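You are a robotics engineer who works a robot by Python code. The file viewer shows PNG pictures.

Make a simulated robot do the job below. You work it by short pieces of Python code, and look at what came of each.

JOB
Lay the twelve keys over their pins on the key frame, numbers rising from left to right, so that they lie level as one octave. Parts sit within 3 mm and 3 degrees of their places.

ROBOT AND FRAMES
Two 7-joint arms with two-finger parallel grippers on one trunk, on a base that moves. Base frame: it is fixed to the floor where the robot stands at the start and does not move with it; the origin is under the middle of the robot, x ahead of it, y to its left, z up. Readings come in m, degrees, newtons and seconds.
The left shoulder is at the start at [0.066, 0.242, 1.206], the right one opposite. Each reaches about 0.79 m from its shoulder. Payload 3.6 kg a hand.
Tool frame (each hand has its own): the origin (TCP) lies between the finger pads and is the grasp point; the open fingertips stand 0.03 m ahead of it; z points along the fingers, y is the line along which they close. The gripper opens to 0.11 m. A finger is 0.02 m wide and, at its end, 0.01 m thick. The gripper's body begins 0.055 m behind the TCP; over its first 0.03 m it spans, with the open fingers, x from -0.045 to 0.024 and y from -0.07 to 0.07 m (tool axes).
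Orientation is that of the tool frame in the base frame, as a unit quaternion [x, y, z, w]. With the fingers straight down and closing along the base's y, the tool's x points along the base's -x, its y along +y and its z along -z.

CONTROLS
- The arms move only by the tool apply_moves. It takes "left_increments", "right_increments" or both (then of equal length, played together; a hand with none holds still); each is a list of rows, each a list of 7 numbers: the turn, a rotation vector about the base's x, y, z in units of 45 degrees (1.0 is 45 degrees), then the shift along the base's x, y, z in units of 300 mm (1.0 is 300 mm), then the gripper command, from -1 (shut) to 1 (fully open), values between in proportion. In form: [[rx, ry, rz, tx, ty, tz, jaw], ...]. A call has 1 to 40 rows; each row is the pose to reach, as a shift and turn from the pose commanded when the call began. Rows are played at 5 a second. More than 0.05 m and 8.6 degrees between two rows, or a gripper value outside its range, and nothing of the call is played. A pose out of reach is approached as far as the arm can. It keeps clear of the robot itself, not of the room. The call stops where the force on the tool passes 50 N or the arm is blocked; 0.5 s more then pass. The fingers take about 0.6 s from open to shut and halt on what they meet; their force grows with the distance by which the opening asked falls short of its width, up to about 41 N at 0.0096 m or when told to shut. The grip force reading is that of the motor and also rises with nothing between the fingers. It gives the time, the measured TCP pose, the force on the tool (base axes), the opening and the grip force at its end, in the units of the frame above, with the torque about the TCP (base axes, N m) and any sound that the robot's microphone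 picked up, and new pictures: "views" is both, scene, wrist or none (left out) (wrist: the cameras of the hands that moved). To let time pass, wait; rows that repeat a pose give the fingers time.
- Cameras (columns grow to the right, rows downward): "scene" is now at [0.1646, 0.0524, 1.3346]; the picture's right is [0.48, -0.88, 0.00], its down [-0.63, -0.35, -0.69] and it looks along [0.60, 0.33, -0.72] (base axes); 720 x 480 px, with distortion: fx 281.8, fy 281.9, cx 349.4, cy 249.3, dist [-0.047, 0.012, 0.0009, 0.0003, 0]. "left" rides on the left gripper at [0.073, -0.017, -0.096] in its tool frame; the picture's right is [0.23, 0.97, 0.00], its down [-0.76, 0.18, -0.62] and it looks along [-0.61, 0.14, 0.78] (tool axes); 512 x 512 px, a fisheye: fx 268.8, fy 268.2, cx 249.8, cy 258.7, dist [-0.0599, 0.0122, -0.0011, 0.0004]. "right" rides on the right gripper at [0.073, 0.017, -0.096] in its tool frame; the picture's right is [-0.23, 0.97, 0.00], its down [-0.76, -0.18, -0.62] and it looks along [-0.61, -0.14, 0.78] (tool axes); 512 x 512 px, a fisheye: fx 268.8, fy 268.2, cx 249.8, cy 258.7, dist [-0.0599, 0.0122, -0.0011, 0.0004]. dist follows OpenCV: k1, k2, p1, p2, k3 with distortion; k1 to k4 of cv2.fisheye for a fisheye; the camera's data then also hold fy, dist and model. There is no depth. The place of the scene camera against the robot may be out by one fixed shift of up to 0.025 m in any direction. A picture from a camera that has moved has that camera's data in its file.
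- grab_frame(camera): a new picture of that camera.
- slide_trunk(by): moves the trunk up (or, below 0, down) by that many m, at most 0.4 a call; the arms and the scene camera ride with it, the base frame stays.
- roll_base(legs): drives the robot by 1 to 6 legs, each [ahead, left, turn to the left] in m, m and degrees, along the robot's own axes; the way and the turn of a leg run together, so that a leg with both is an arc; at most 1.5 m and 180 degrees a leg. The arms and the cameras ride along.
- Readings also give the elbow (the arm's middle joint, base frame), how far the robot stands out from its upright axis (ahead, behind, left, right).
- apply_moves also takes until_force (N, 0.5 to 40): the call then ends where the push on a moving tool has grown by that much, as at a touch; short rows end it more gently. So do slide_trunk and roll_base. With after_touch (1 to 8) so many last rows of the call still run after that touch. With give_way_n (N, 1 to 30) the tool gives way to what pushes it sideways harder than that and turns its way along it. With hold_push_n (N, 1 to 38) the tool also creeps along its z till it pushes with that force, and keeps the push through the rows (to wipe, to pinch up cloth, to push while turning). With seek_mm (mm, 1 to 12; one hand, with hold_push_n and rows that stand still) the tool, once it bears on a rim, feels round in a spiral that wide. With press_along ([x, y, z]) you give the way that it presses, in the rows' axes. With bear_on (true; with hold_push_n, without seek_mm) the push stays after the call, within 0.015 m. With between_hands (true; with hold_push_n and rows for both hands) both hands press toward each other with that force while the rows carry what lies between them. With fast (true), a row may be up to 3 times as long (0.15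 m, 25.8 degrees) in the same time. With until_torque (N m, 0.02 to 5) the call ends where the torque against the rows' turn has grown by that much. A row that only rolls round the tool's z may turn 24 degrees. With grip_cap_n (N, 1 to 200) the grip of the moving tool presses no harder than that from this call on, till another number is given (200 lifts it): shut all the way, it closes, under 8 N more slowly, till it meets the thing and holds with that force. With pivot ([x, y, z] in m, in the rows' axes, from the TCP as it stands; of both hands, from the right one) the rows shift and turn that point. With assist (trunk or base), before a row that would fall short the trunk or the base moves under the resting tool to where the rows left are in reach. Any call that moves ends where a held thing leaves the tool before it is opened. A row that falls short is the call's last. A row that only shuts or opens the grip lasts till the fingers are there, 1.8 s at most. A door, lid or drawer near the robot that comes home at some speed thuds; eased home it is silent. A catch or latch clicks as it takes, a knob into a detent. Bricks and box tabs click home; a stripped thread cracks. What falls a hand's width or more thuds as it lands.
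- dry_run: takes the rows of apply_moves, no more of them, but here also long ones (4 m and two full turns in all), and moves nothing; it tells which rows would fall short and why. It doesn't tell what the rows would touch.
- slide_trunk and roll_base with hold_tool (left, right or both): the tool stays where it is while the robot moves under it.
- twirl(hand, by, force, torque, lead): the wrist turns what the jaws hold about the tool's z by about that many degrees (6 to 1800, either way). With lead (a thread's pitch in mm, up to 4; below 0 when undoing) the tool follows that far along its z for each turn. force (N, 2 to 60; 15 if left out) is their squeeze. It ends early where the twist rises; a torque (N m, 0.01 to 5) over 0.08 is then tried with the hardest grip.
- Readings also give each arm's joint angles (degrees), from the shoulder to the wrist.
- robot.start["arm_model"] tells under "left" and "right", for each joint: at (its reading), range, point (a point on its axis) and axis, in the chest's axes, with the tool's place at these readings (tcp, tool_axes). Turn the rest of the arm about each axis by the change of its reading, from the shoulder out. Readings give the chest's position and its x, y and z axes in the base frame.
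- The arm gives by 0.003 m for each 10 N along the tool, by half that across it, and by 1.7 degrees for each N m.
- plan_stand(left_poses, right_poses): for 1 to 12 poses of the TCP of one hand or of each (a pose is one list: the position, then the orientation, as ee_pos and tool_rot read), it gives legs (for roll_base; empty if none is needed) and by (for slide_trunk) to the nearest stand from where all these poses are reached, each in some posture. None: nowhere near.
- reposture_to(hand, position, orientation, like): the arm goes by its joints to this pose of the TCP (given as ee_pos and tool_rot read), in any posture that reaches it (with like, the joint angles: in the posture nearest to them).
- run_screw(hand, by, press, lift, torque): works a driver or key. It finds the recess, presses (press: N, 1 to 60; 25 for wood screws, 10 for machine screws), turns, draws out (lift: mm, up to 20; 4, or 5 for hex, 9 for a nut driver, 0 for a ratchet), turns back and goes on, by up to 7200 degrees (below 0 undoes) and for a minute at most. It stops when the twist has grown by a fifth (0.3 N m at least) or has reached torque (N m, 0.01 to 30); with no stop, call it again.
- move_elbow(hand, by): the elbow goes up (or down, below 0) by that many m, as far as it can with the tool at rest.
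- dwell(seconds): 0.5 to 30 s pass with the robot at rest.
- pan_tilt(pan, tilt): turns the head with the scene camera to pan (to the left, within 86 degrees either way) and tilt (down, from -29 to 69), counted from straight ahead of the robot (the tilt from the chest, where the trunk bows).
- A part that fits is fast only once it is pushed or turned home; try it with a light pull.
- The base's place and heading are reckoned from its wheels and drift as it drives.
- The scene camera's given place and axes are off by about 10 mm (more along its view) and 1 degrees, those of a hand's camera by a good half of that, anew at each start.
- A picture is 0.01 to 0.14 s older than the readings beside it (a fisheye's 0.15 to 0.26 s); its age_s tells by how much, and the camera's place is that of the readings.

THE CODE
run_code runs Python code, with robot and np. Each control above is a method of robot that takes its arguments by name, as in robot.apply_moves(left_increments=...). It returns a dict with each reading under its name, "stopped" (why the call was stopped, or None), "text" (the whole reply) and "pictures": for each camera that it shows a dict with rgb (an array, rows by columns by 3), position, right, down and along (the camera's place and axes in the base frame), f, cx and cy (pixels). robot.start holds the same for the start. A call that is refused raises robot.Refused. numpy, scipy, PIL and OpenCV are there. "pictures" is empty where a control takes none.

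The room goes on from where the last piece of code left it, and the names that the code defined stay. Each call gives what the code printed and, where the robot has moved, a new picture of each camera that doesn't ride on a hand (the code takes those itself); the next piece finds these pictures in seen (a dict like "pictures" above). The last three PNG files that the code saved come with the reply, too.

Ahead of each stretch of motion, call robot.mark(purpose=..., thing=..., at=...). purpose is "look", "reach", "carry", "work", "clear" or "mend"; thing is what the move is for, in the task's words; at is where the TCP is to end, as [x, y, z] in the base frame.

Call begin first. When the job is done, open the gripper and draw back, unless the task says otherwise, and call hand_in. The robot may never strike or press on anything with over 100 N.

Request:
begin()

```text
The code runs in /workdir/runs/start0.
time: 0.0
left_ee_pos: [0.3825, 0.4536, 1.1445]
left_tool_rot: [0.0, 1.0, 0.0, 0.0]
left_force: [0.1, 0.0, 0.0]
left_ft_torque: [0.01, 0.0, 0.0]
left_finger_gap: 0.1099
left_grasp_force: 0.0
left_joint angles: [84.6, 81.3, -51.5, 107.9, 162.0, -154.3, 92.9]
left_elbow: [0.1397, 0.5476, 1.21]
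right_ee_pos: [0.3474, 0.028, 1.2047]
right_tool_rot: [0.0, 1.0, 0.0, 0.0]
right_force: [0.0, -0.2, 0.2]
right_ft_torque: [0.0, -0.01, -0.02]
right_finger_gap: 0.1099
right_grasp_force: 0.2
right_joint angles: [137.6, 8.5, -96.7, 99.4, 160.8, -101.6, 118.0]
right_elbow: [0.3104, -0.2587, 1.4039]
trunk travel left (down, up): [-0.322, 0.441]
robot x, y, heading: [0.0035, 0.0039, -0.3]
stands out: [0.43, 0.27, 0.613, 0.313]
chest position: [0.0463, 0.0004, 1.2081]
chest axes: [[0.9917, 0.0, -0.1288], [0.0, 1.0, -0.0002], [0.1288, 0.0002, 0.9917]]
head pan, tilt: [28.9, 46.4]
at 0 s; pictures: scene
```

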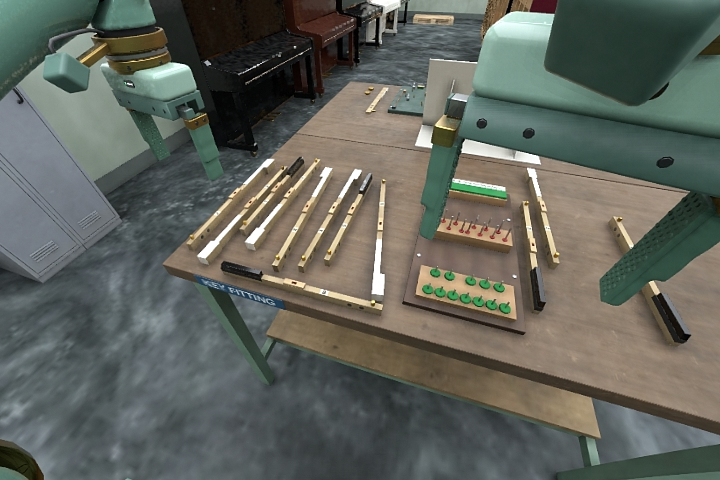

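```python
import os, json
from PIL import Image
print(robot.start.keys())
for k,v in robot.start.items():
    if k not in('pictures',): print(k, v)
for c in ['scene','left','right']:
    r=robot.grab_frame(camera=c)
    p=r['pictures'][c]
    print(c,{k:v for k,v in p.items() if k!='rgb'})
    im=Image.fromarray(p['rgb'])
    im=im.resize((im.width*2,im.height*2),Image.LANCZOS)
    im.save(f'{c}0.png')
print(os.getcwd(), os.listdir('.'))
```

```text
dict_keys(['stopped', 'text', 'time', 'left_ee_pos', 'left_tool_rot', 'left_force', 'left_ft_torque', 'left_finger_gap', 'left_grasp_force', 'left_joint angles', 'left_elbow', 'right_ee_pos', 'right_tool_rot', 'right_force', 'right_ft_torque', 'right_finger_gap', 'right_grasp_force', 'right_joint angles', 'right_elbow', 'trunk travel left (down, up)', 'robot x, y, heading', 'stands out', 'chest position', 'chest axes', 'head pan, tilt', 'pictures', 'arm_model'])
stopped None
text time: 0.0
left_ee_pos: [0.3825, 0.4536, 1.1445]
left_tool_rot: [0.0, 1.0, 0.0, 0.0]
left_force: [0.1, 0.0, 0.0]
left_ft_torque: [0.01, 0.0, 0.0]
left_finger_gap: 0.1099
left_grasp_force: 0.0
left_joint angles: [84.6, 81.3, -51.5, 107.9, 162.0, -154.3, 92.9]
left_elbow: [0.1397, 0.5476, 1.21]
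right_ee_pos: [0.3474, 0.028, 1.2047]
right_tool_rot: [0.0, 1.0, 0.0, 0.0]
right_force: [0.0, -0.2, 0.2]
right_ft_torque: [0.0, -0.01, -0.02]
right_finger_gap: 0.1099
right_grasp_force: 0.2
right_joint angles: [137.6, 8.5, -96.7, 99.4, 160.8, -101.6, 118.0]
right_elbow: [0.3104, -0.2587, 1.4039]
trunk travel left (down, up): [-0.322, 0.441]
robot x, y, heading: [0.0035, 0.0039, -0.3]
stands out: [0.43, 0.27, 0.613, 0.313]
chest position: [0.0463, 0.0004, 1.2081]
chest axes: [[0.9917, 0.0, -0.1288], [0.0, 1.0, -0.0002], [0.1288, 0.0002, 0.9917]]
head pan, tilt: [28.9, 46.4]
time 0.0
left_ee_pos [0.3825, 0.4536, 1.1445]
left_tool_rot [0.0, 1.0, 0.0, 0.0]
left_force [0.1, 0.0, 0.0]
left_ft_torque [0.01, 0.0, 0.0]
left_finger_gap 0.1099
left_grasp_force 0.0
left_joint angles [84.6, 81.3, -51.5, 107.9, 162.0, -154.3, 92.9]
left_elbow [0.1397, 0.5476, 1.21]
right_ee_pos [0.3474, 0.028, 1.2047]
right_tool_rot [0.0, 1.0, 0.0, 0.0]
right_force [0.0, -0.2, 0.2]
right_ft_torque [0.0, -0.01, -0.02]
right_finger_gap 0.1099
right_grasp_force 0.2
right_joint angles [137.6, 8.5, -96.7, 99.4, 160.8, -101.6, 118.0]
right_elbow [0.3104, -0.2587, 1.4039]
trunk travel left (down, up) [-0.322, 0.441]
robot x, y, heading [0.0035, 0.0039, -0.3]
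stands out [0.43, 0.27, 0.613, 0.313]
chest position [0.0463, 0.0004, 1.2081]
chest axes [[0.9917, 0.0, -0.1288], [0.0, 1.0, -0.0002], [0.1288, 0.0002, 0.9917]]
head pan, tilt [28.9, 46.4]
arm_model {'left': {'at': [84.61, 81.3, -51.45, 107.88, 162.01, -154.34, 92.88], 'range': [[-66.0, 170.0], [-23.0, 147.0], [-147.0, 147.0], [2.0, 144.0], [-164.0, 164.0], [-164.0, 164.0], [-172.0, 172.0]], 'point': [[0.0194, 0.1734, 0.0002], [0.0194, 0.2414, 0.0003], [0.0335, 0.334, -0.001], [0.0906, 0.5464, 0.0119], [0.1705, 0.5344, 0.0649], [0.3158, 0.4529, 0.1679], [0.3229, 0.4529, 0.1133]], 'axis': [[0.0, -1.0, -0.0002], [0.0935, -0.0002, 0.9956], [-0.1506, -0.9885, 0.0139], [0.5401, -0.0941, -0.8363], [-0.7418, 0.4162, -0.5259], [-0.9222, 0.0438, 0.3843], [-0.1292, -0.0001, 0.9916]], 'slides': [False, False, False, False, False, False, False], 'tcp': [0.3403, 0.4529, -0.0205], 'tool_axes': [[-0.9916, 0.0003, -0.1291], [0.0003, 1.0, 0.0001], [0.1292, 0.0001, -0.9916]]}, 'right': {'at': [137.62, 8.46, -96.66, 99.43, 160.84, -101.62, 118.05], 'range': [[-66.0, 170.0], [-23.0, 147.0], [-147.0, 147.0], [2.0, 144.0], [-164.0, 164.0], [-164.0, 164.0], [-172.0, 172.0]], 'point': [[0.0194, -0.1739, 0.0002], [0.0194, -0.242, 0.0002], [0.0818, -0.2558, 0.0686], [0.2327, -0.2593, 0.2291], [0.2595, -0.1673, 0.2419], [0.2736, 0.0273, 0.2243], [0.2808, 0.0273, 0.1698]], 'axis': [[0.0, -1.0, -0.0002], [0.739, 0.0002, -0.6737], [0.6664, -0.1472, 0.7309], [-0.7225, 0.1145, 0.6818], [0.0724, 0.9933, -0.09], [0.8226, 0.4076, -0.3965], [0.1299, 0.0005, -0.9915]], 'slides': [False, False, False, False, False, False, False], 'tcp': [0.2983, 0.0273, 0.0359], 'tool_axes': [[-0.9915, -0.0003, -0.1299], [-0.0003, 1.0, 0.0004], [0.1299, 0.0005, -0.9915]]}}
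scene {'position': array([0.1646, 0.0524, 1.3346]), 'right': array([ 0.4834, -0.8754,  0.    ]), 'down': array([-0.6338, -0.35  , -0.6898]), 'along': array([ 0.6038,  0.3335, -0.724 ]), 'f': 281.8, 'cx': 349.4, 'cy': 249.3, 'fy': 281.9, 'dist': array([-0.047 ,  0.012 ,  0.0009,  0.0003,  0.    ]), 'model': 'radial', 'age_s': 0.047}
left {'position': array([0.3108, 0.4368, 1.2389]), 'right': array([-2.274e-01,  9.738e-01, -4.000e-04]), 'down': array([0.7628, 0.1785, 0.6216]), 'along': array([ 0.6053,  0.141 , -0.7834]), 'f': 268.8, 'cx': 249.8, 'cy': 258.7, 'fy': 268.2, 'dist': array([-0.0599,  0.0122, -0.0011,  0.0004]), 'model': 'fisheye', 'age_s': 0.192}
right {'position': array([0.276 , 0.0446, 1.3001]), 'right': array([2.265e-01, 9.740e-01, 8.000e-04]), 'down': array([ 0.7611, -0.1775,  0.6239]), 'along': array([ 0.6078, -0.1407, -0.7816]), 'f': 268.8, 'cx': 249.8, 'cy': 258.7, 'fy': 268.2, 'dist': array([-0.0599,  0.0122, -0.0011,  0.0004]), 'model': 'fisheye', 'age_s': 0.193}
/workdir/runs/start0 ['now.json', '.link', 'left0.png', '.new', '.mark', '.shown', 'right0.png', 'scene0.png', 'printed.txt', 'pics']
at 0 s; pictures: scene0.png, left0.png, right0.png
```

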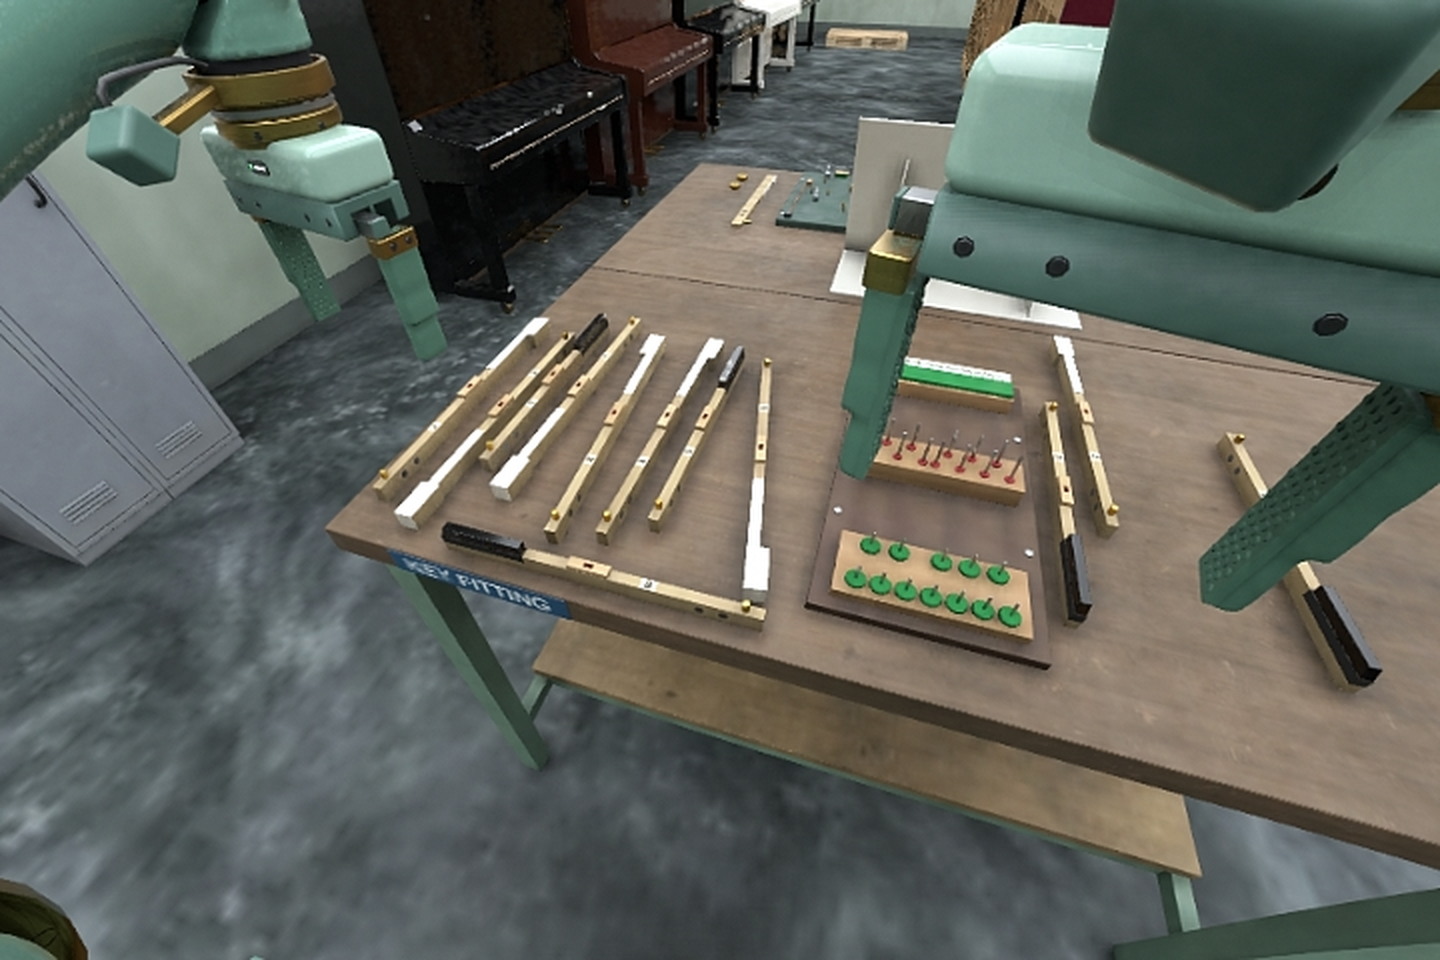

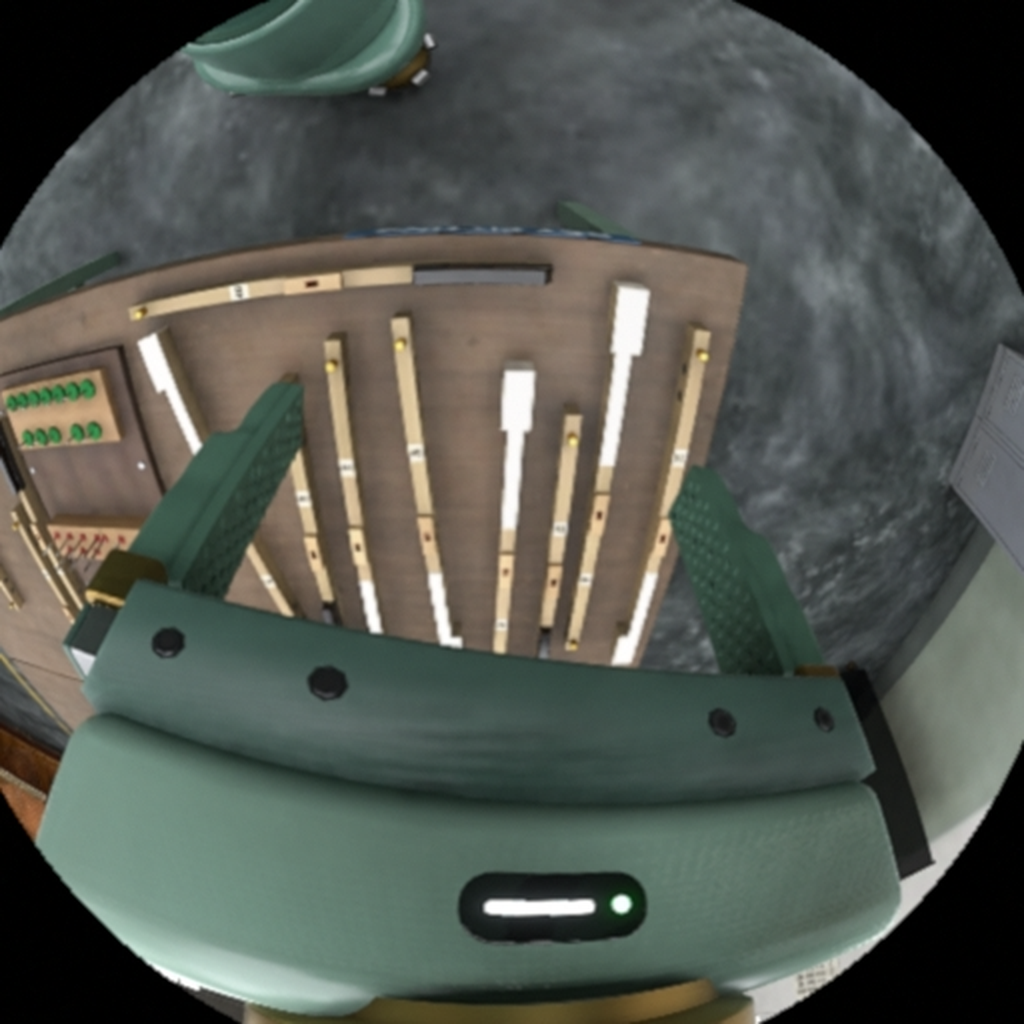

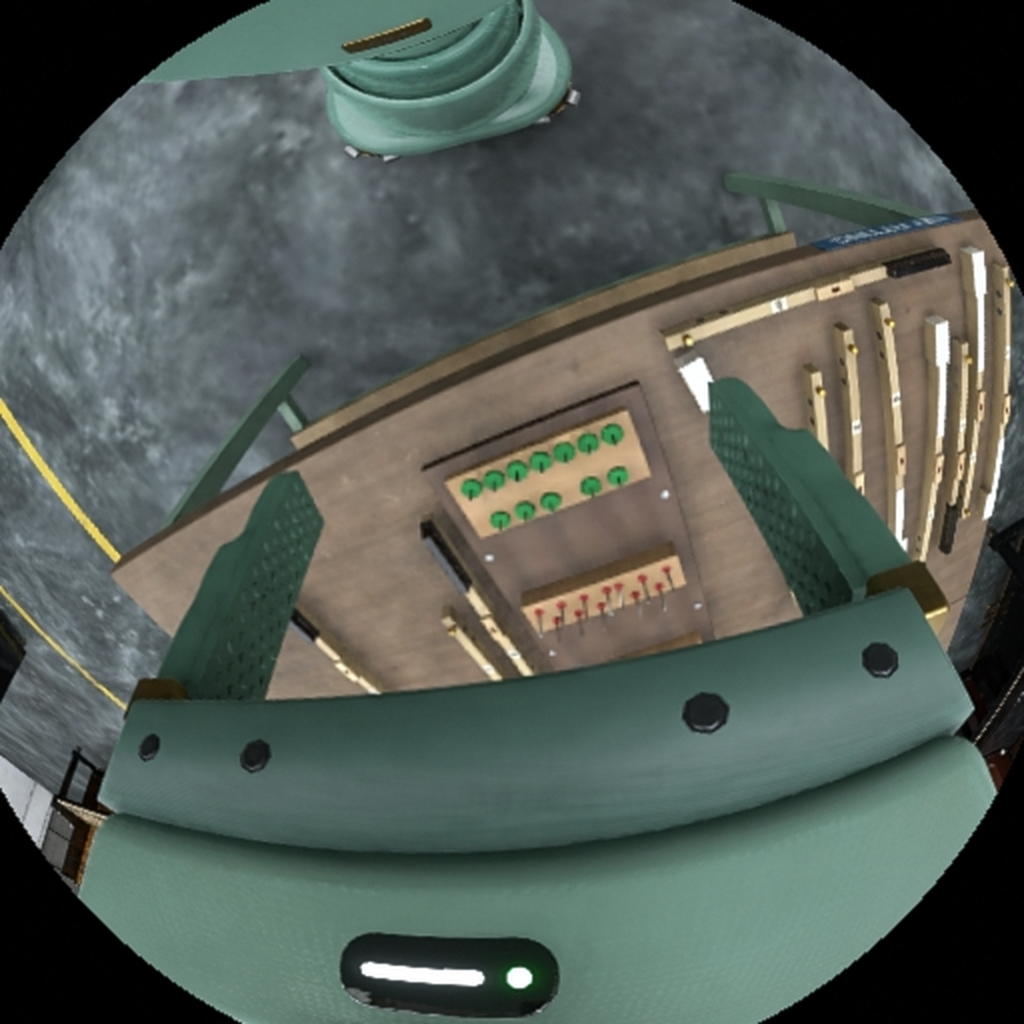

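```python
lib = r'''
import numpy as np, cv2, pickle
from PIL import Image, ImageDraw
from scipy.spatial.transform import Rotation as Rot
from scipy.optimize import least_squares
def camR(p):
    R=np.array([p['right'],p['down'],p['along']],float)
    u,s,vt=np.linalg.svd(R); return u@vt
def project(p,X):
    X=np.asarray(X,float); sh=X.shape[:-1]; X=X.reshape(-1,3)
    c=(X-np.asarray(p['position']))@camR(p).T
    d=p['dist']
    if p['model']=='fisheye':
        r=np.hypot(c[:,0],c[:,1])+1e-12
        th=np.arctan2(r,c[:,2]); t2=th*th
        td=th*(1+d[0]*t2+d[1]*t2**2+d[2]*t2**3+d[3]*t2**4)
        x=td*c[:,0]/r; y=td*c[:,1]/r
    else:
        z=np.maximum(c[:,2],1e-6)
        a=c[:,0]/z; b=c[:,1]/z; r2=np.minimum(a*a+b*b,9)
        k=1+d[0]*r2+d[1]*r2**2+d[4]*r2**3
        x=a*k+2*d[2]*a*b+d[3]*(r2+2*a*a); y=b*k+d[2]*(r2+2*b*b)+2*d[3]*a*b
    return np.stack([p['f']*x+p['cx'],p['fy']*y+p['cy']],-1).reshape(sh+(2,))
def ray(p,uv):
    uv=np.asarray(uv,float); sh=uv.shape[:-1]; uv=uv.reshape(-1,2)
    x=(uv[:,0]-p['cx'])/p['f']; y=(uv[:,1]-p['cy'])/p['fy']; d=p['dist']
    if p['model']=='fisheye':
        td=np.hypot(x,y)+1e-12; th=td.copy()
        for i in range(20):
            t2=th*th
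            f=th*(1+d[0]*t2+d[1]*t2**2+d[2]*t2**3+d[3]*t2**4)-td
            fp=1+3*d[0]*t2+5*d[1]*t2**2+7*d[2]*t2**3+9*d[3]*t2**4
            th-=f/fp
        c=np.stack([np.sin(th)*x/td,np.sin(th)*y/td,np.cos(th)],-1)
    else:
        a=x.copy(); b=y.copy()
        for i in range(40):
            r2=a*a+b*b; k=1+d[0]*r2+d[1]*r2**2+d[4]*r2**3
            a=(x-(2*d[2]*a*b+d[3]*(r2+2*a*a)))/k; b=(y-(d[2]*(r2+2*b*b)+2*d[3]*a*b))/k
        c=np.stack([a,b,np.ones_like(a)],-1); c/=np.linalg.norm(c,axis=1,keepdims=True)
    return (c@camR(p)).reshape(sh+(3,))
def onz(p,uv,z):
    r=ray(p,uv); o=np.asarray(p['position'],float)
    t=(z-o[2])/r[...,2]
    return o+r*t[...,None]
def tri(obs):
    A=np.zeros((3,3)); b=np.zeros(3)
    for p,uv in obs:
        r=ray(p,uv); M=np.eye(3)-np.outer(r,r); A+=M; b+=M@np.asarray(p['position'])
    X=np.linalg.solve(A,b)
    return X,[np.round(project(p,X)-np.array(uv),1) for p,uv in obs]
def ortho(p,z,x0,x1,y0,y1,res=0.0005,grid=0.05,interp=cv2.INTER_CUBIC):
    # picture up = +x, picture right = -y
    xs=np.arange(x1,x0,-res); ys=np.arange(y1,y0,-res)
    X=np.stack(np.broadcast_arrays(xs[:,None],ys[None,:],z),-1)
    uv=project(p,X).astype(np.float32)
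    im=cv2.remap(p['rgb'],uv[...,0],uv[...,1],interp)
    im=Image.fromarray(im)
    if grid:
        d=ImageDraw.Draw(im)
        for x in np.arange(np.ceil(x0/grid)*grid,x1,grid):
            v=(x1-x)/res; d.line([(0,v),(12,v)],fill=(255,255,0)); d.text((14,v-5),f'{x:.3f}',fill=(255,255,0))
            for y in np.arange(np.ceil(y0/grid)*grid,y1,grid):
                u=(y1-y)/res; d.line([(u-3,v),(u+3,v)],fill=(0,255,255)); d.line([(u,v-3),(u,v+3)],fill=(0,255,255))
        for y in np.arange(np.ceil(y0/grid)*grid,y1,grid):
            u=(y1-y)/res; d.line([(u,0),(u,12)],fill=(255,255,0)); d.text((u-12,14),f'{y:.3f}',fill=(255,255,0))
    return im
def crop(p,u0,v0,u1,v1,s=6,pts=None,step=10,lines=None):
    rgb=p['rgb'] if isinstance(p,dict) else p
    W=int((u1-u0)*s); H=int((v1-v0)*s)
    M=np.array([[s,0,-u0*s],[0,s,-v0*s]],float)   # pixel centre (u,v) -> ((u-u0)*s,(v-v0)*s)
    im=Image.fromarray(cv2.warpAffine(rgb,M,(W,H),flags=cv2.INTER_CUBIC))
    d=ImageDraw.Draw(im)
    if step:
        for u in range(int(np.ceil(u0/step)*step),int(u1),step):
            d.line([((u-u0)*s,0),((u-u0)*s,8)],fill=(255,255,0)); d.text(((u-u0)*s-8,9),str(u),fill=(255,255,0))
        for v in range(int(np.ceil(v0/step)*step),int(v1),step):
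            d.line([(0,(v-v0)*s),(8,(v-v0)*s)],fill=(255,255,0)); d.text((10,(v-v0)*s-5),str(v),fill=(255,255,0))
    if pts is not None:
        for q in np.asarray(pts).reshape(-1,2):
            a=(q[0]-u0)*s; b=(q[1]-v0)*s
            d.line([(a-4,b),(a+4,b)],fill=(255,0,255)); d.line([(a,b-4),(a,b+4)],fill=(255,0,255))
    if lines is not None:
        for L in lines:
            d.line([((q[0]-u0)*s,(q[1]-v0)*s) for q in L],fill=(0,255,255))
    return im
'''
open('/workdir/lib.py','w').write(lib); exec(lib)
def avg(c,n=6):
    ps=[robot.grab_frame(camera=c)['pictures'][c] for i in range(n)]
    p=dict(ps[-1]); p['rgb']=np.round(np.mean([q['rgb'].astype(float) for q in ps],0)).astype(np.uint8)
    print(c,'noise',np.std([q['rgb'].astype(float) for q in ps],0).mean())
    return p
S0=avg('scene');L0=avg('left');R0=avg('right')
crop(S0,160,140,400,320,6).save('a.png')
crop(S0,390,150,700,350,5).save('b.png')
crop(L0,40,110,390,340,4).save('c.png')
```

```text
scene noise 0.6704817860609953
left noise 2.797715000129402
right noise 3.412181081632907
at 0 s; pictures: a.png, b.png, c.png
```

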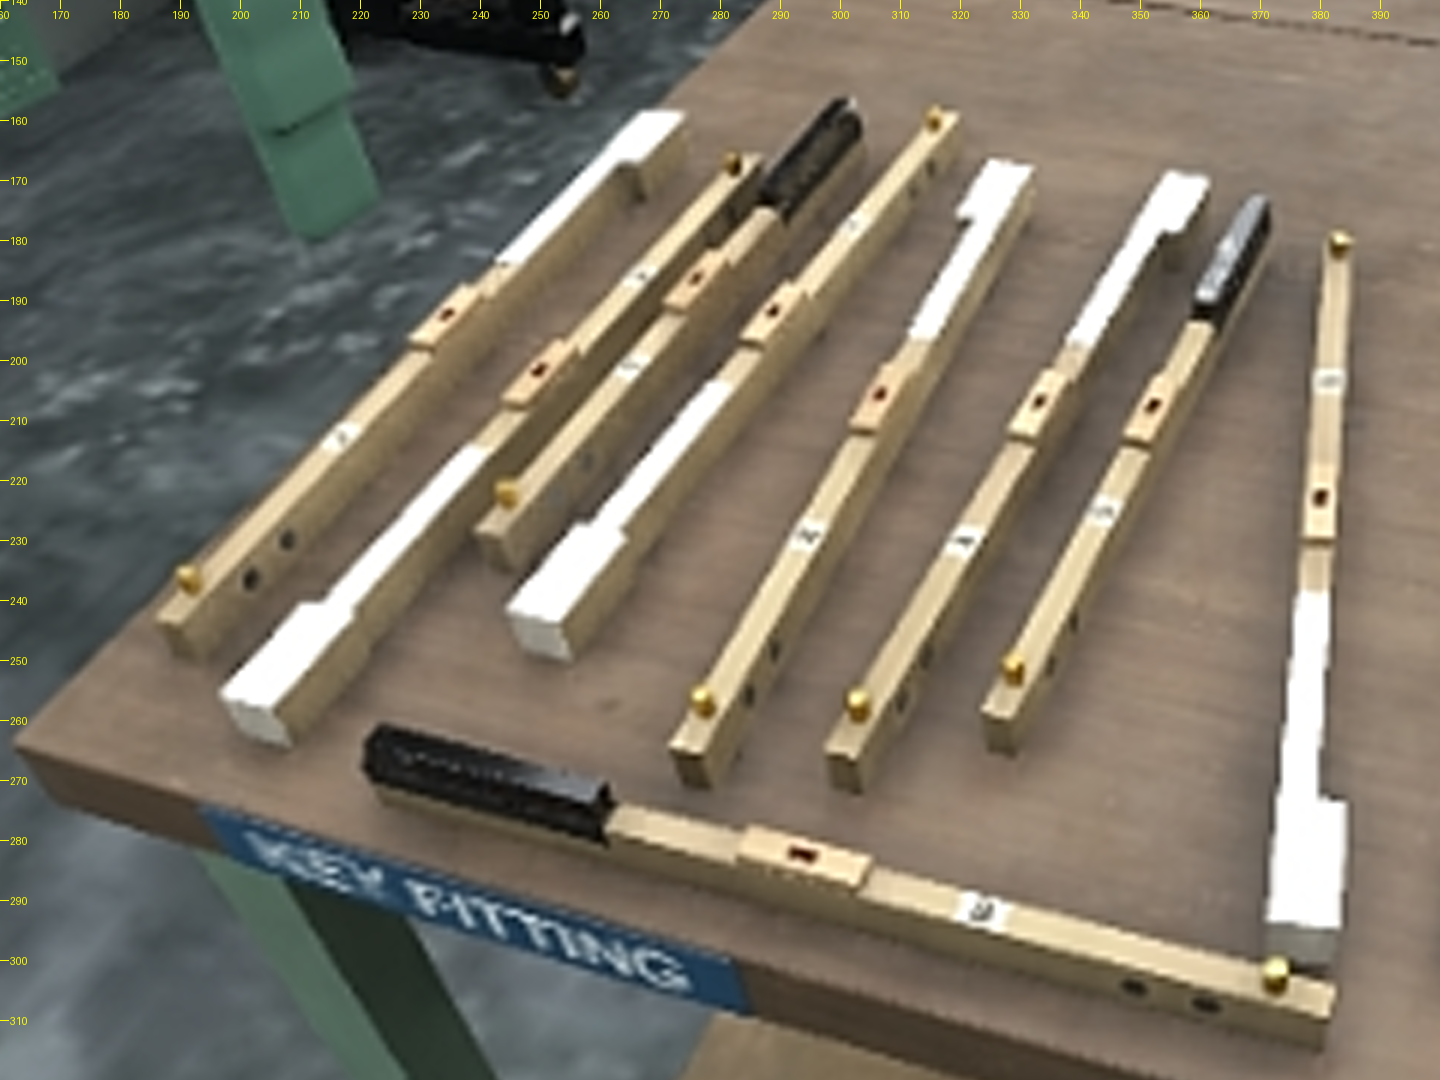

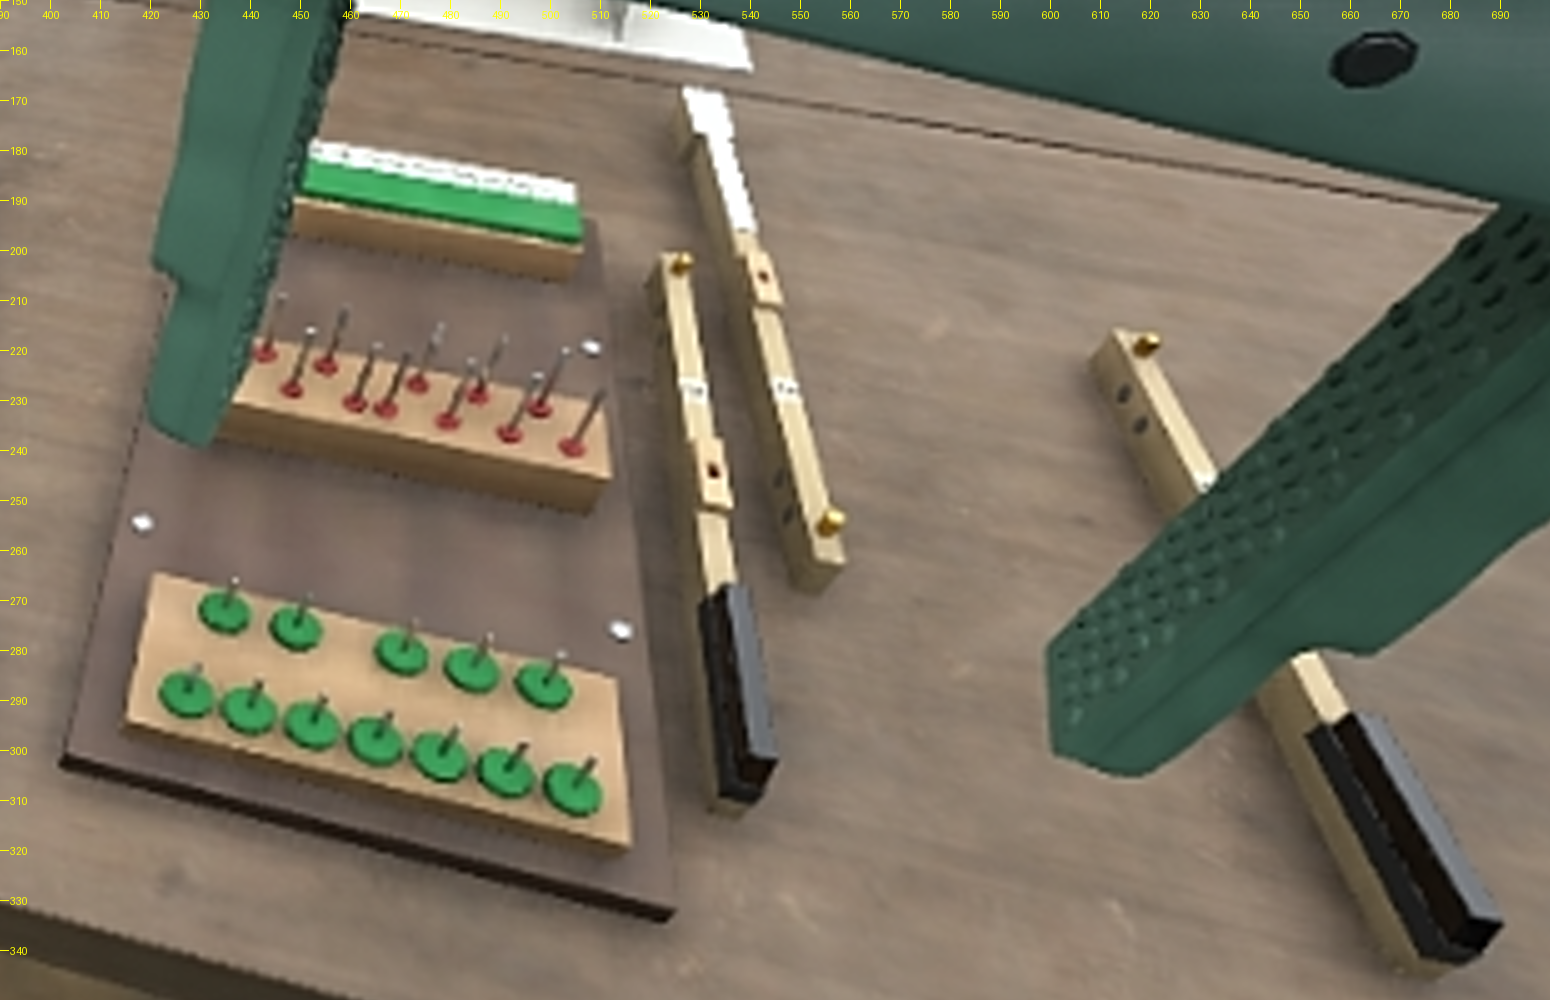

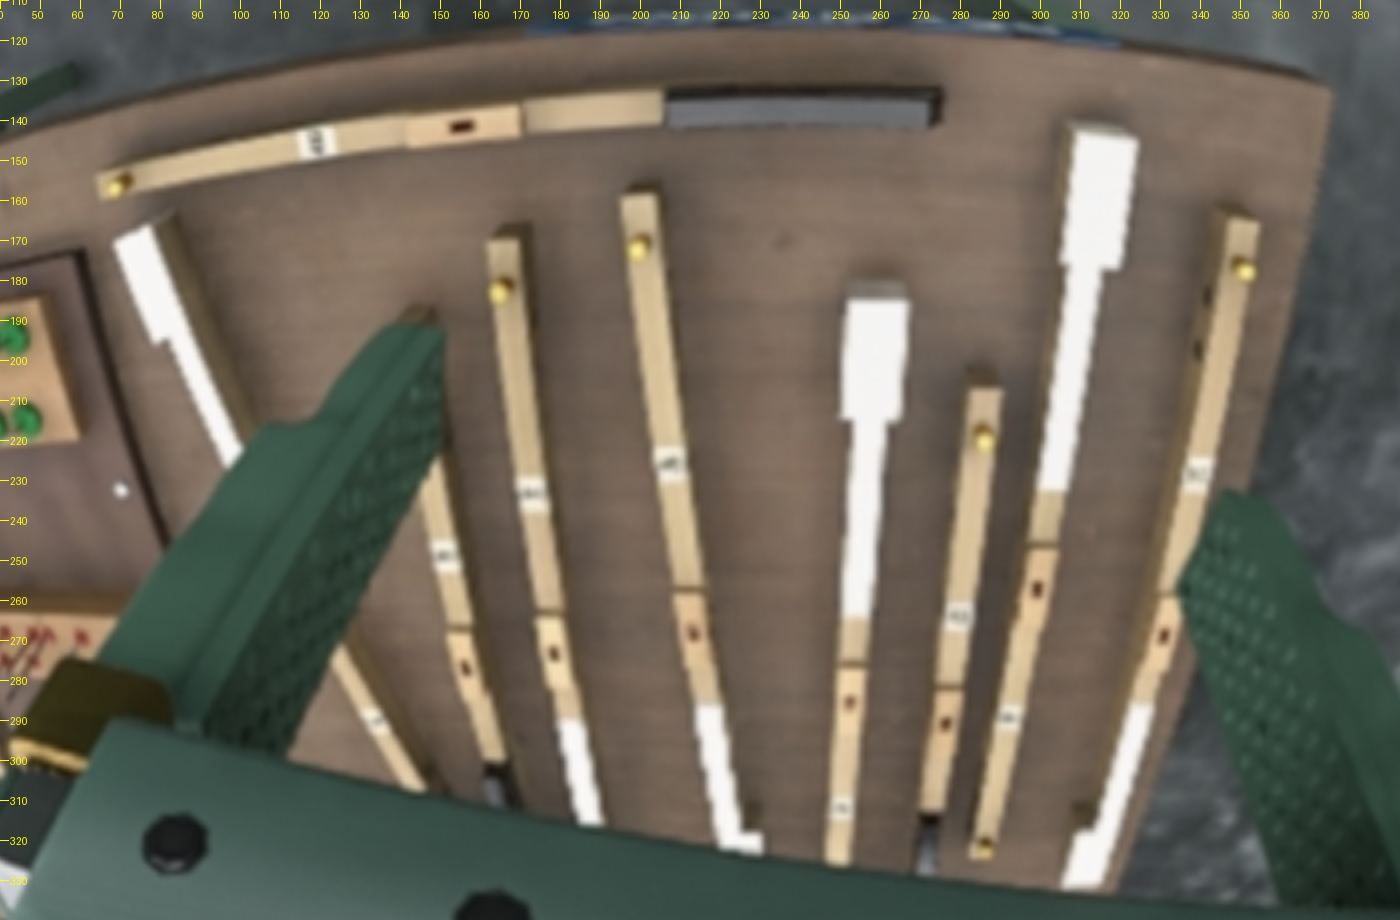

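```python
crop(R0,190,170,380,350,7).save('a.png')
crop(R0,320,100,512,300,7).save('b.png')
pairs={'Ac':((191.3,236.5),(351,177.5)),'Am':((234.5,192.3),(331,269)),'Bm':((249.8,201.6),(299.3,257)),'Bc':((282.3,167.3),(286,322)),
'Cc':((244.3,222),(286,219.5)),'Cm':((276,186.5),(276.3,290.7)),'Dm':((288.7,191.7),(252.3,285.5)),'Ec':((277,257),(199.5,172)),'Em':((306.5,205.7),(213.3,268.3)),
'Fc':((303,257.3),(165,182.5)),'Fm':((333.2,206.7),(178.5,273.2)),'Gm':((352.2,207.5),(156.3,276.8)),'Im':((293.7,282.2),(155.3,141.5)),'Ic':((372.6,302.5),(69,156.5)),
'corner':((162.5,263.5),(373,132)),'screw':((418.3,254.3),(70.2,232.4))}
for k,(a,b) in pairs.items():
    X,e=tri([(S0,a),(L0,b)]); print(k,X.round(4),e)
```

```text
Ac [0.4037 0.6157 0.8748] [array([ 0.5, -0.3]), array([ 0.5, -0.6])]
Am [0.5827 0.6539 0.8761] [array([-0.4,  0.5]), array([-0.3,  0.8])]
Bm [0.5705 0.5851 0.8758] [array([-0.4,  0.6]), array([-0.4,  1.1])]
Bc [0.7579 0.6238 0.8708] [array([-0.4,  1. ]), array([-0.3,  1.4])]
Cc [0.5027 0.5396 0.8752] [array([-0.1,  0.1]), array([-0.1,  0.3])]
Cm [0.6632 0.5712 0.8726] [array([-0.4,  0.8]), array([-0.4,  1.3])]
Dm [0.6592 0.5221 0.8733] [array([-0.4,  0.9]), array([-0.4,  1.4])]
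Ec [0.4537 0.3953 0.8711] [array([ 0.3, -0.3]), array([ 0.2, -0.5])]
Em [0.6342 0.4434 0.8709] [array([-0.3,  0.6]), array([-0.3,  0.9])]
Fc [0.4805 0.3443 0.8707] [array([ 0., -0.]), array([ 0. , -0.1])]
Fm [0.6651 0.3794 0.8694] [array([-0.5,  1. ]), array([-0.4,  1.4])]
Gm [0.6876 0.3342 0.8681] [array([-0.5,  1. ]), array([-0.4,  1.4])]
Im [0.4165 0.3219 0.8691] [array([ 0.3, -0.3]), array([ 0.2, -0.5])]
Ic [0.4526 0.1591 0.867 ] [array([ 0.3, -0.4]), array([ 0.2, -0.6])]
corner [0.3237 0.6387 0.8438] [array([ 0.6, -0.2]), array([ 0.5, -0.5])]
screw [0.6307 0.1266 0.8496] [array([-0.3,  0.6]), array([-0.2,  0.8])]
at 0 s; pictures: a.png, b.png
```

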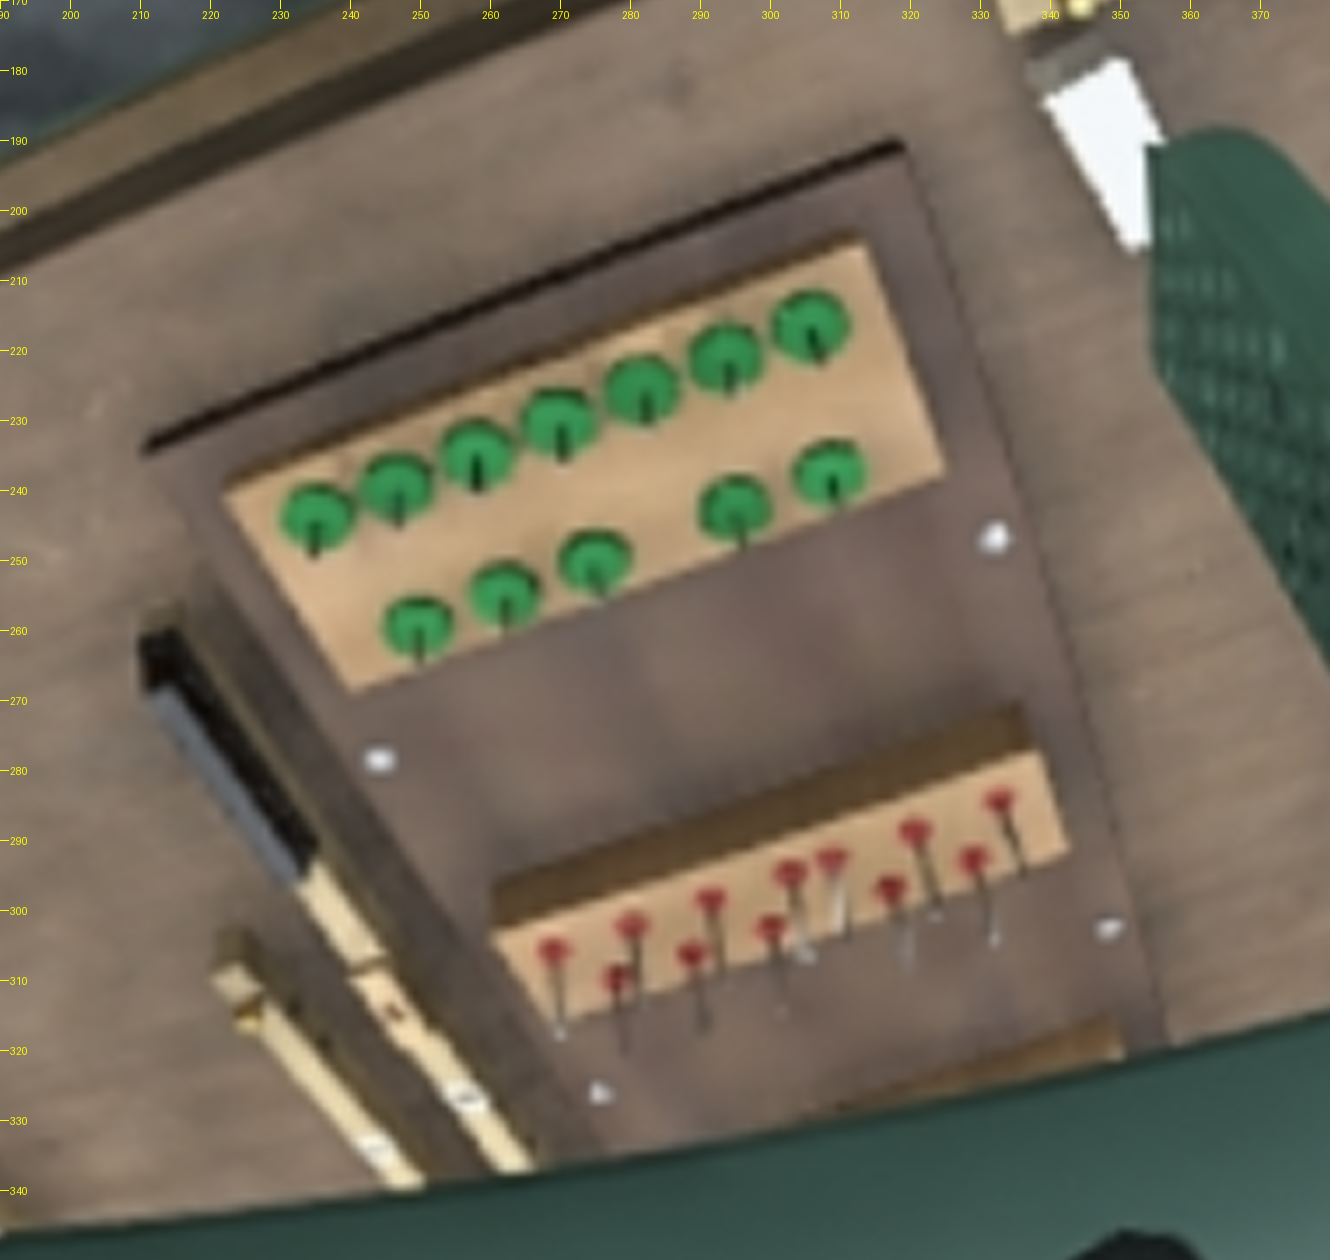

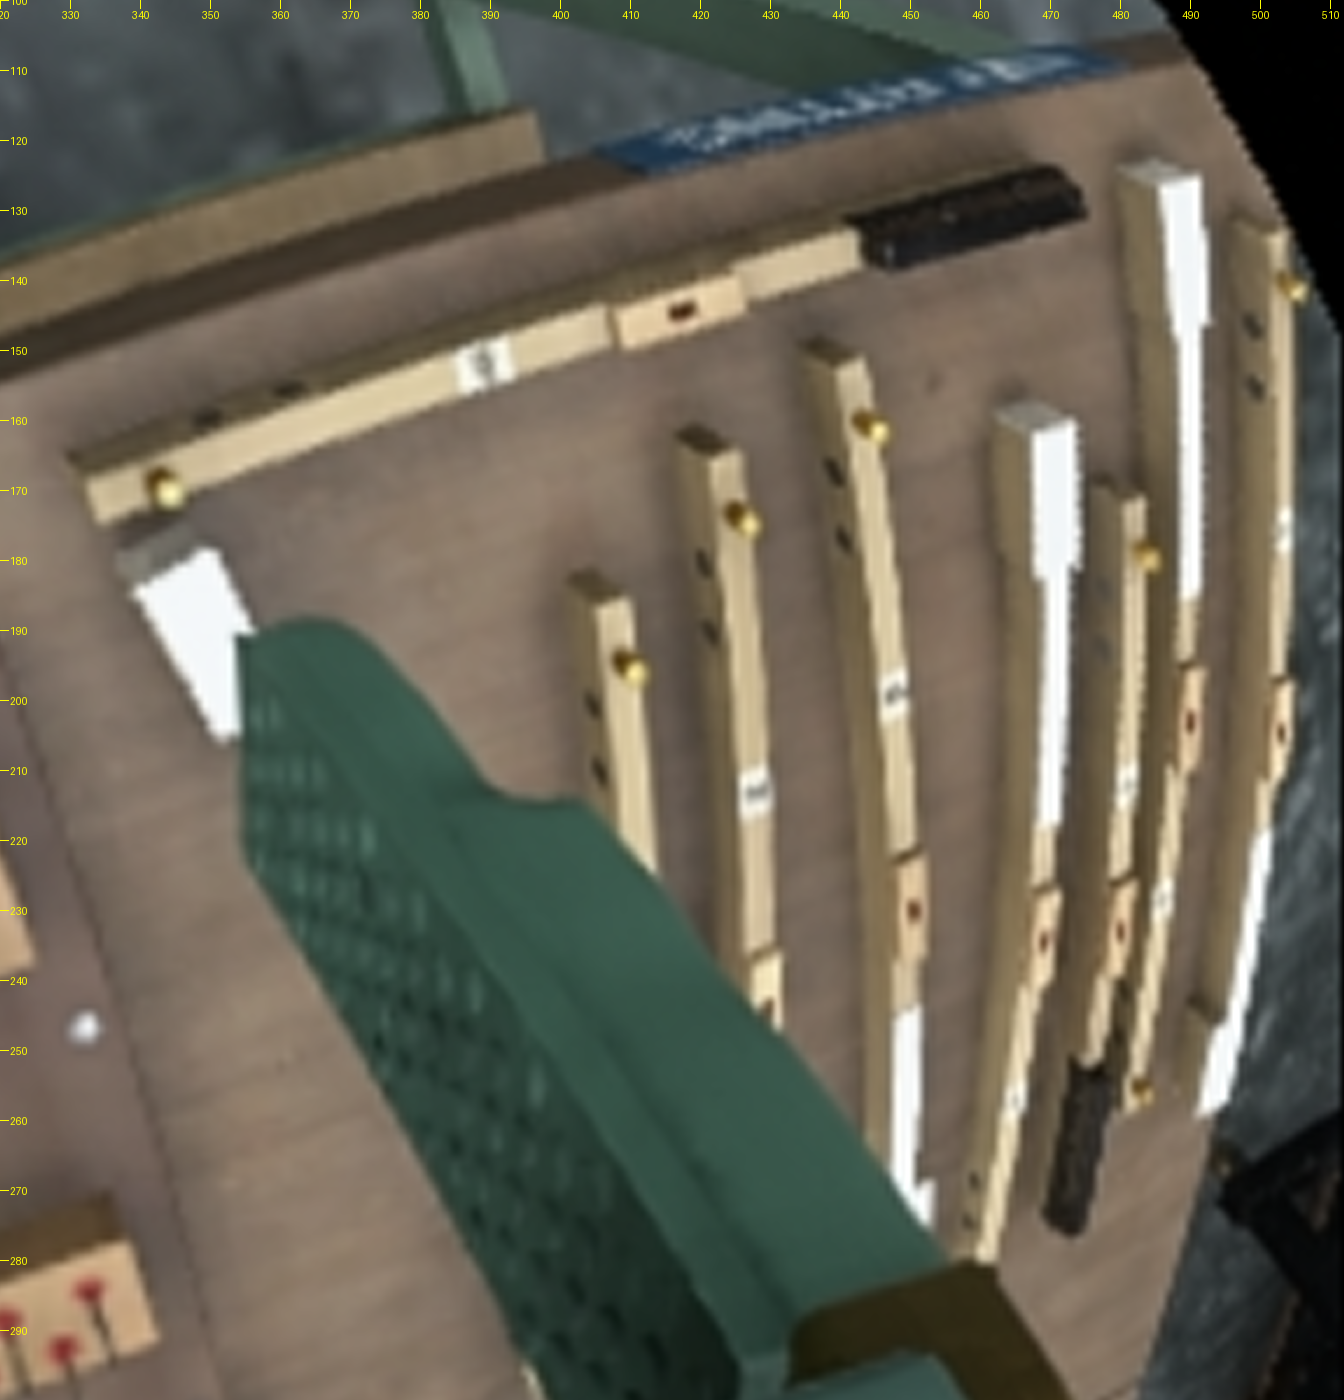

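```python
O={}
for k,(a,b) in pairs.items(): O[k]={'S':a,'L':b}
def add(k,**kw): O.setdefault(k,{}).update(kw)
for k,v in dict(Ic=(343.8,170.3),Im=(417.3,144.4),Gc=(410.2,195.6),Fc=(426.3,174.5),Ec=(444.8,161.2),Em=(450.4,229.8),Dm=(469,234.3),Cc=(483.8,179.7),Cm=(480,233),Bm=(490,203),Bc=(483,255.8),Ac=(504.5,140.8),Am=(503,204.3),screw=(332.1,246.7)).items(): add(k,R=v)
add('Gc',S=(329,251.7)); add('Jm',S=(532.6,244),R=(246.4,314.5)); add('Kc',S=(556.2,254.3),R=(225.5,315))
add('screw2',S=(514.2,276),R=(244.2,278.5)); add('screw3',S=(508.2,219.3),R=(275.7,326.1))
gS=[(427.3,288.5),(439.8,291.5),(452.3,294.8),(465,298),(478,301),(491.2,304.2),(504.5,307.5),(434.8,272.3),(449.2,275.6),(470.2,280.6),(484.4,283.7),(498.8,287.2)]
gR=[(305.7,216.5),(293.6,220.8),(281.6,225.4),(269.8,230.2),(258,234.8),(246.5,239.2),(235.2,243.6),(308.5,237.4),(295,242.4),(275,250.2),(262.2,254.8),(249.7,259.3)]
ids=[1,3,5,6,8,10,12,2,4,7,9,11]
for i,a,b in zip(ids,gS,gR): add(f'g{i}',S=a,R=b)
add('g1',L=(43.2,194.5)); add('g2',L=(46.5,215))
rS=[None,(448.3,227.6),(461,230.3),(467,231.6),(479.5,234),(492,236.4),(504.4,239.2),(443,220.5),(455,223),(473.6,226.6),(485.7,228.8),(498,231.5)]
rR=[(332.8,284.3),(320.7,288.7),(308.7,292.7),(302.8,294.6),(291.6,298.4),(280.3,302),(269,305.7),(329,292.7),(317.3,297),(300.2,302.4),(288.7,306.2),(278,309.6)]
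for i,a,b in zip(ids,rS,rR):
    add(f'r{i}',R=b)
    if a: add(f'r{i}',S=a)
add('Hm',S=(380,222.8)); add('Hc',S=(383.2,180.5)); add('Dc',S=(315.7,160)); add('Jc',S=(526.3,202.8)); add('Km',S=(542.6,205)); add('Lc',S=(619.5,218.7))
def grp(k):
    if k[0]=='g': return 'g'
    if k[0]=='r': return 'r'
    if k.startswith('screw'): return 's'
    if k=='corner': return 't'
    return k[1]
G=['g','r','s','t','c','m']; keys=list(O); cams={'S':S0,'L':L0,'R':R0}
def adj(p,d):
    q=dict(p); Rm=Rot.from_rotvec(d[:3]).as_matrix()
    for n in('right','down','along'): q[n]=Rm@p[n]
    q['position']=p['position']+d[3:6]; return q
z0=np.array([.86,.88,.85,.84,.87,.87])
x0=np.concatenate([np.zeros(18),z0]+[onz(cams[list(O[k])[0]],list(O[k].values())[0],z0[G.index(grp(k))])[:2] for k in keys])
def res(x):
    cs={n:adj(cams[n],x[6*i:6*i+6]) for i,n in enumerate('SLR')}
    r=[x[0:3]/np.radians(1),x[3:6]/.012,x[6:9]/np.radians(.5),x[9:12]/.004,x[12:15]/np.radians(.5),x[15:18]/.004]
    for j,k in enumerate(keys):
        X=np.r_[x[24+2*j:26+2*j],x[18+G.index(grp(k))]]
        for n,uv in O[k].items(): r.append((project(cs[n],X)-uv)/0.4)
    return np.concatenate(r)
s=least_squares(res,x0,x_scale=0.01); x=s.x
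print('rms',np.sqrt(np.mean(s.fun[18:]**2))*.4)
for i,n in enumerate('SLR'): print(n,np.degrees(x[6*i:6*i+3]).round(2),x[6*i+3:6*i+6].round(4))
print(dict(zip(G,x[18:24].round(4))))
P0={k:np.r_[x[24+2*j:26+2*j],x[18+G.index(grp(k))]] for j,k in enumerate(keys)}
for k in sorted(P0): print(k,P0[k].round(4))
S0a,L0a,R0a=[adj(cams[n],x[6*i:6*i+6]) for i,n in enumerate('SLR')]
ortho(S0a,x[23]-.003,0.3,1.05,-0.45,0.75,res=0.0008).save('a.png')
```

```text
rms 0.13092735097620362
S [0.19 0.4  0.51] [ 0.0128  0.008  -0.0065]
L [ 0.02 -0.38  0.02] [-0.0038  0.0009  0.0019]
R [ 0.18  0.52 -0.52] [ 0.0023 -0.0018 -0.0012]
{'g': np.float64(0.8767), 'r': np.float64(0.8896), 's': np.float64(0.8628), 't': np.float64(0.8486), 'c': np.float64(0.8785), 'm': np.float64(0.8776)}
Ac [0.4026 0.6157 0.8785]
Am [0.5806 0.656  0.8776]
Bc [0.7475 0.6222 0.8785]
Bm [0.5686 0.5871 0.8776]
Cc [0.501  0.5408 0.8785]
Cm [0.6578 0.5719 0.8776]
Dc [0.8322 0.5553 0.8785]
Dm [0.6541 0.5233 0.8776]
Ec [0.4512 0.3968 0.8785]
Em [0.6276 0.4448 0.8776]
Fc [0.4771 0.3467 0.8785]
Fm [0.6565 0.3818 0.8776]
Gc [0.5191 0.3075 0.8785]
Gm [0.6773 0.3376 0.8776]
Hc [0.8286 0.3199 0.8785]
Hm [0.659  0.2505 0.8776]
Ic [0.449  0.1667 0.8785]
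Im [0.4142 0.3244 0.8776]
Jc [ 0.92   -0.0536  0.8785]
Jm [ 0.7639 -0.0828  0.8776]
Kc [ 0.7537 -0.1323  0.8785]
Km [ 0.9333 -0.0931  0.8776]
Lc [ 0.9697 -0.271   0.8785]
corner [0.3235 0.6378 0.8486]
g1 [0.5294 0.0878 0.8767]
g10 [ 0.553  -0.0293  0.8767]
g11 [ 0.6011 -0.035   0.8767]
g12 [ 0.5577 -0.0527  0.8767]
g2 [0.576  0.0875 0.8767]
g3 [0.5337 0.0643 0.8767]
g4 [0.5817 0.0595 0.8767]
g5 [0.5383 0.0409 0.8767]
g6 [0.5432 0.0176 0.8767]
g7 [0.5904 0.0185 0.8767]
g8 [ 0.5483 -0.0059  0.8767]
g9 [ 0.596  -0.0082  0.8767]
r1 [0.7023 0.1278 0.8896]
r10 [0.7274 0.0053 0.8896]
r11 [ 0.7516 -0.004   0.8896]
r12 [ 0.7326 -0.0213  0.8896]
r2 [0.7268 0.1182 0.8896]
r3 [0.7084 0.0999 0.8896]
r4 [0.7327 0.0906 0.8896]
r5 [0.7136 0.0719 0.8896]
r6 [0.7161 0.0585 0.8896]
r7 [0.7406 0.0495 0.8896]
r8 [0.7218 0.0319 0.8896]
r9 [0.7466 0.0225 0.8896]
screw [0.6199 0.1363 0.8628]
screw2 [ 0.6607 -0.0619  0.8628]
screw3 [ 0.8481 -0.0236  0.8628]
at 0 s; pictures: a.png
```

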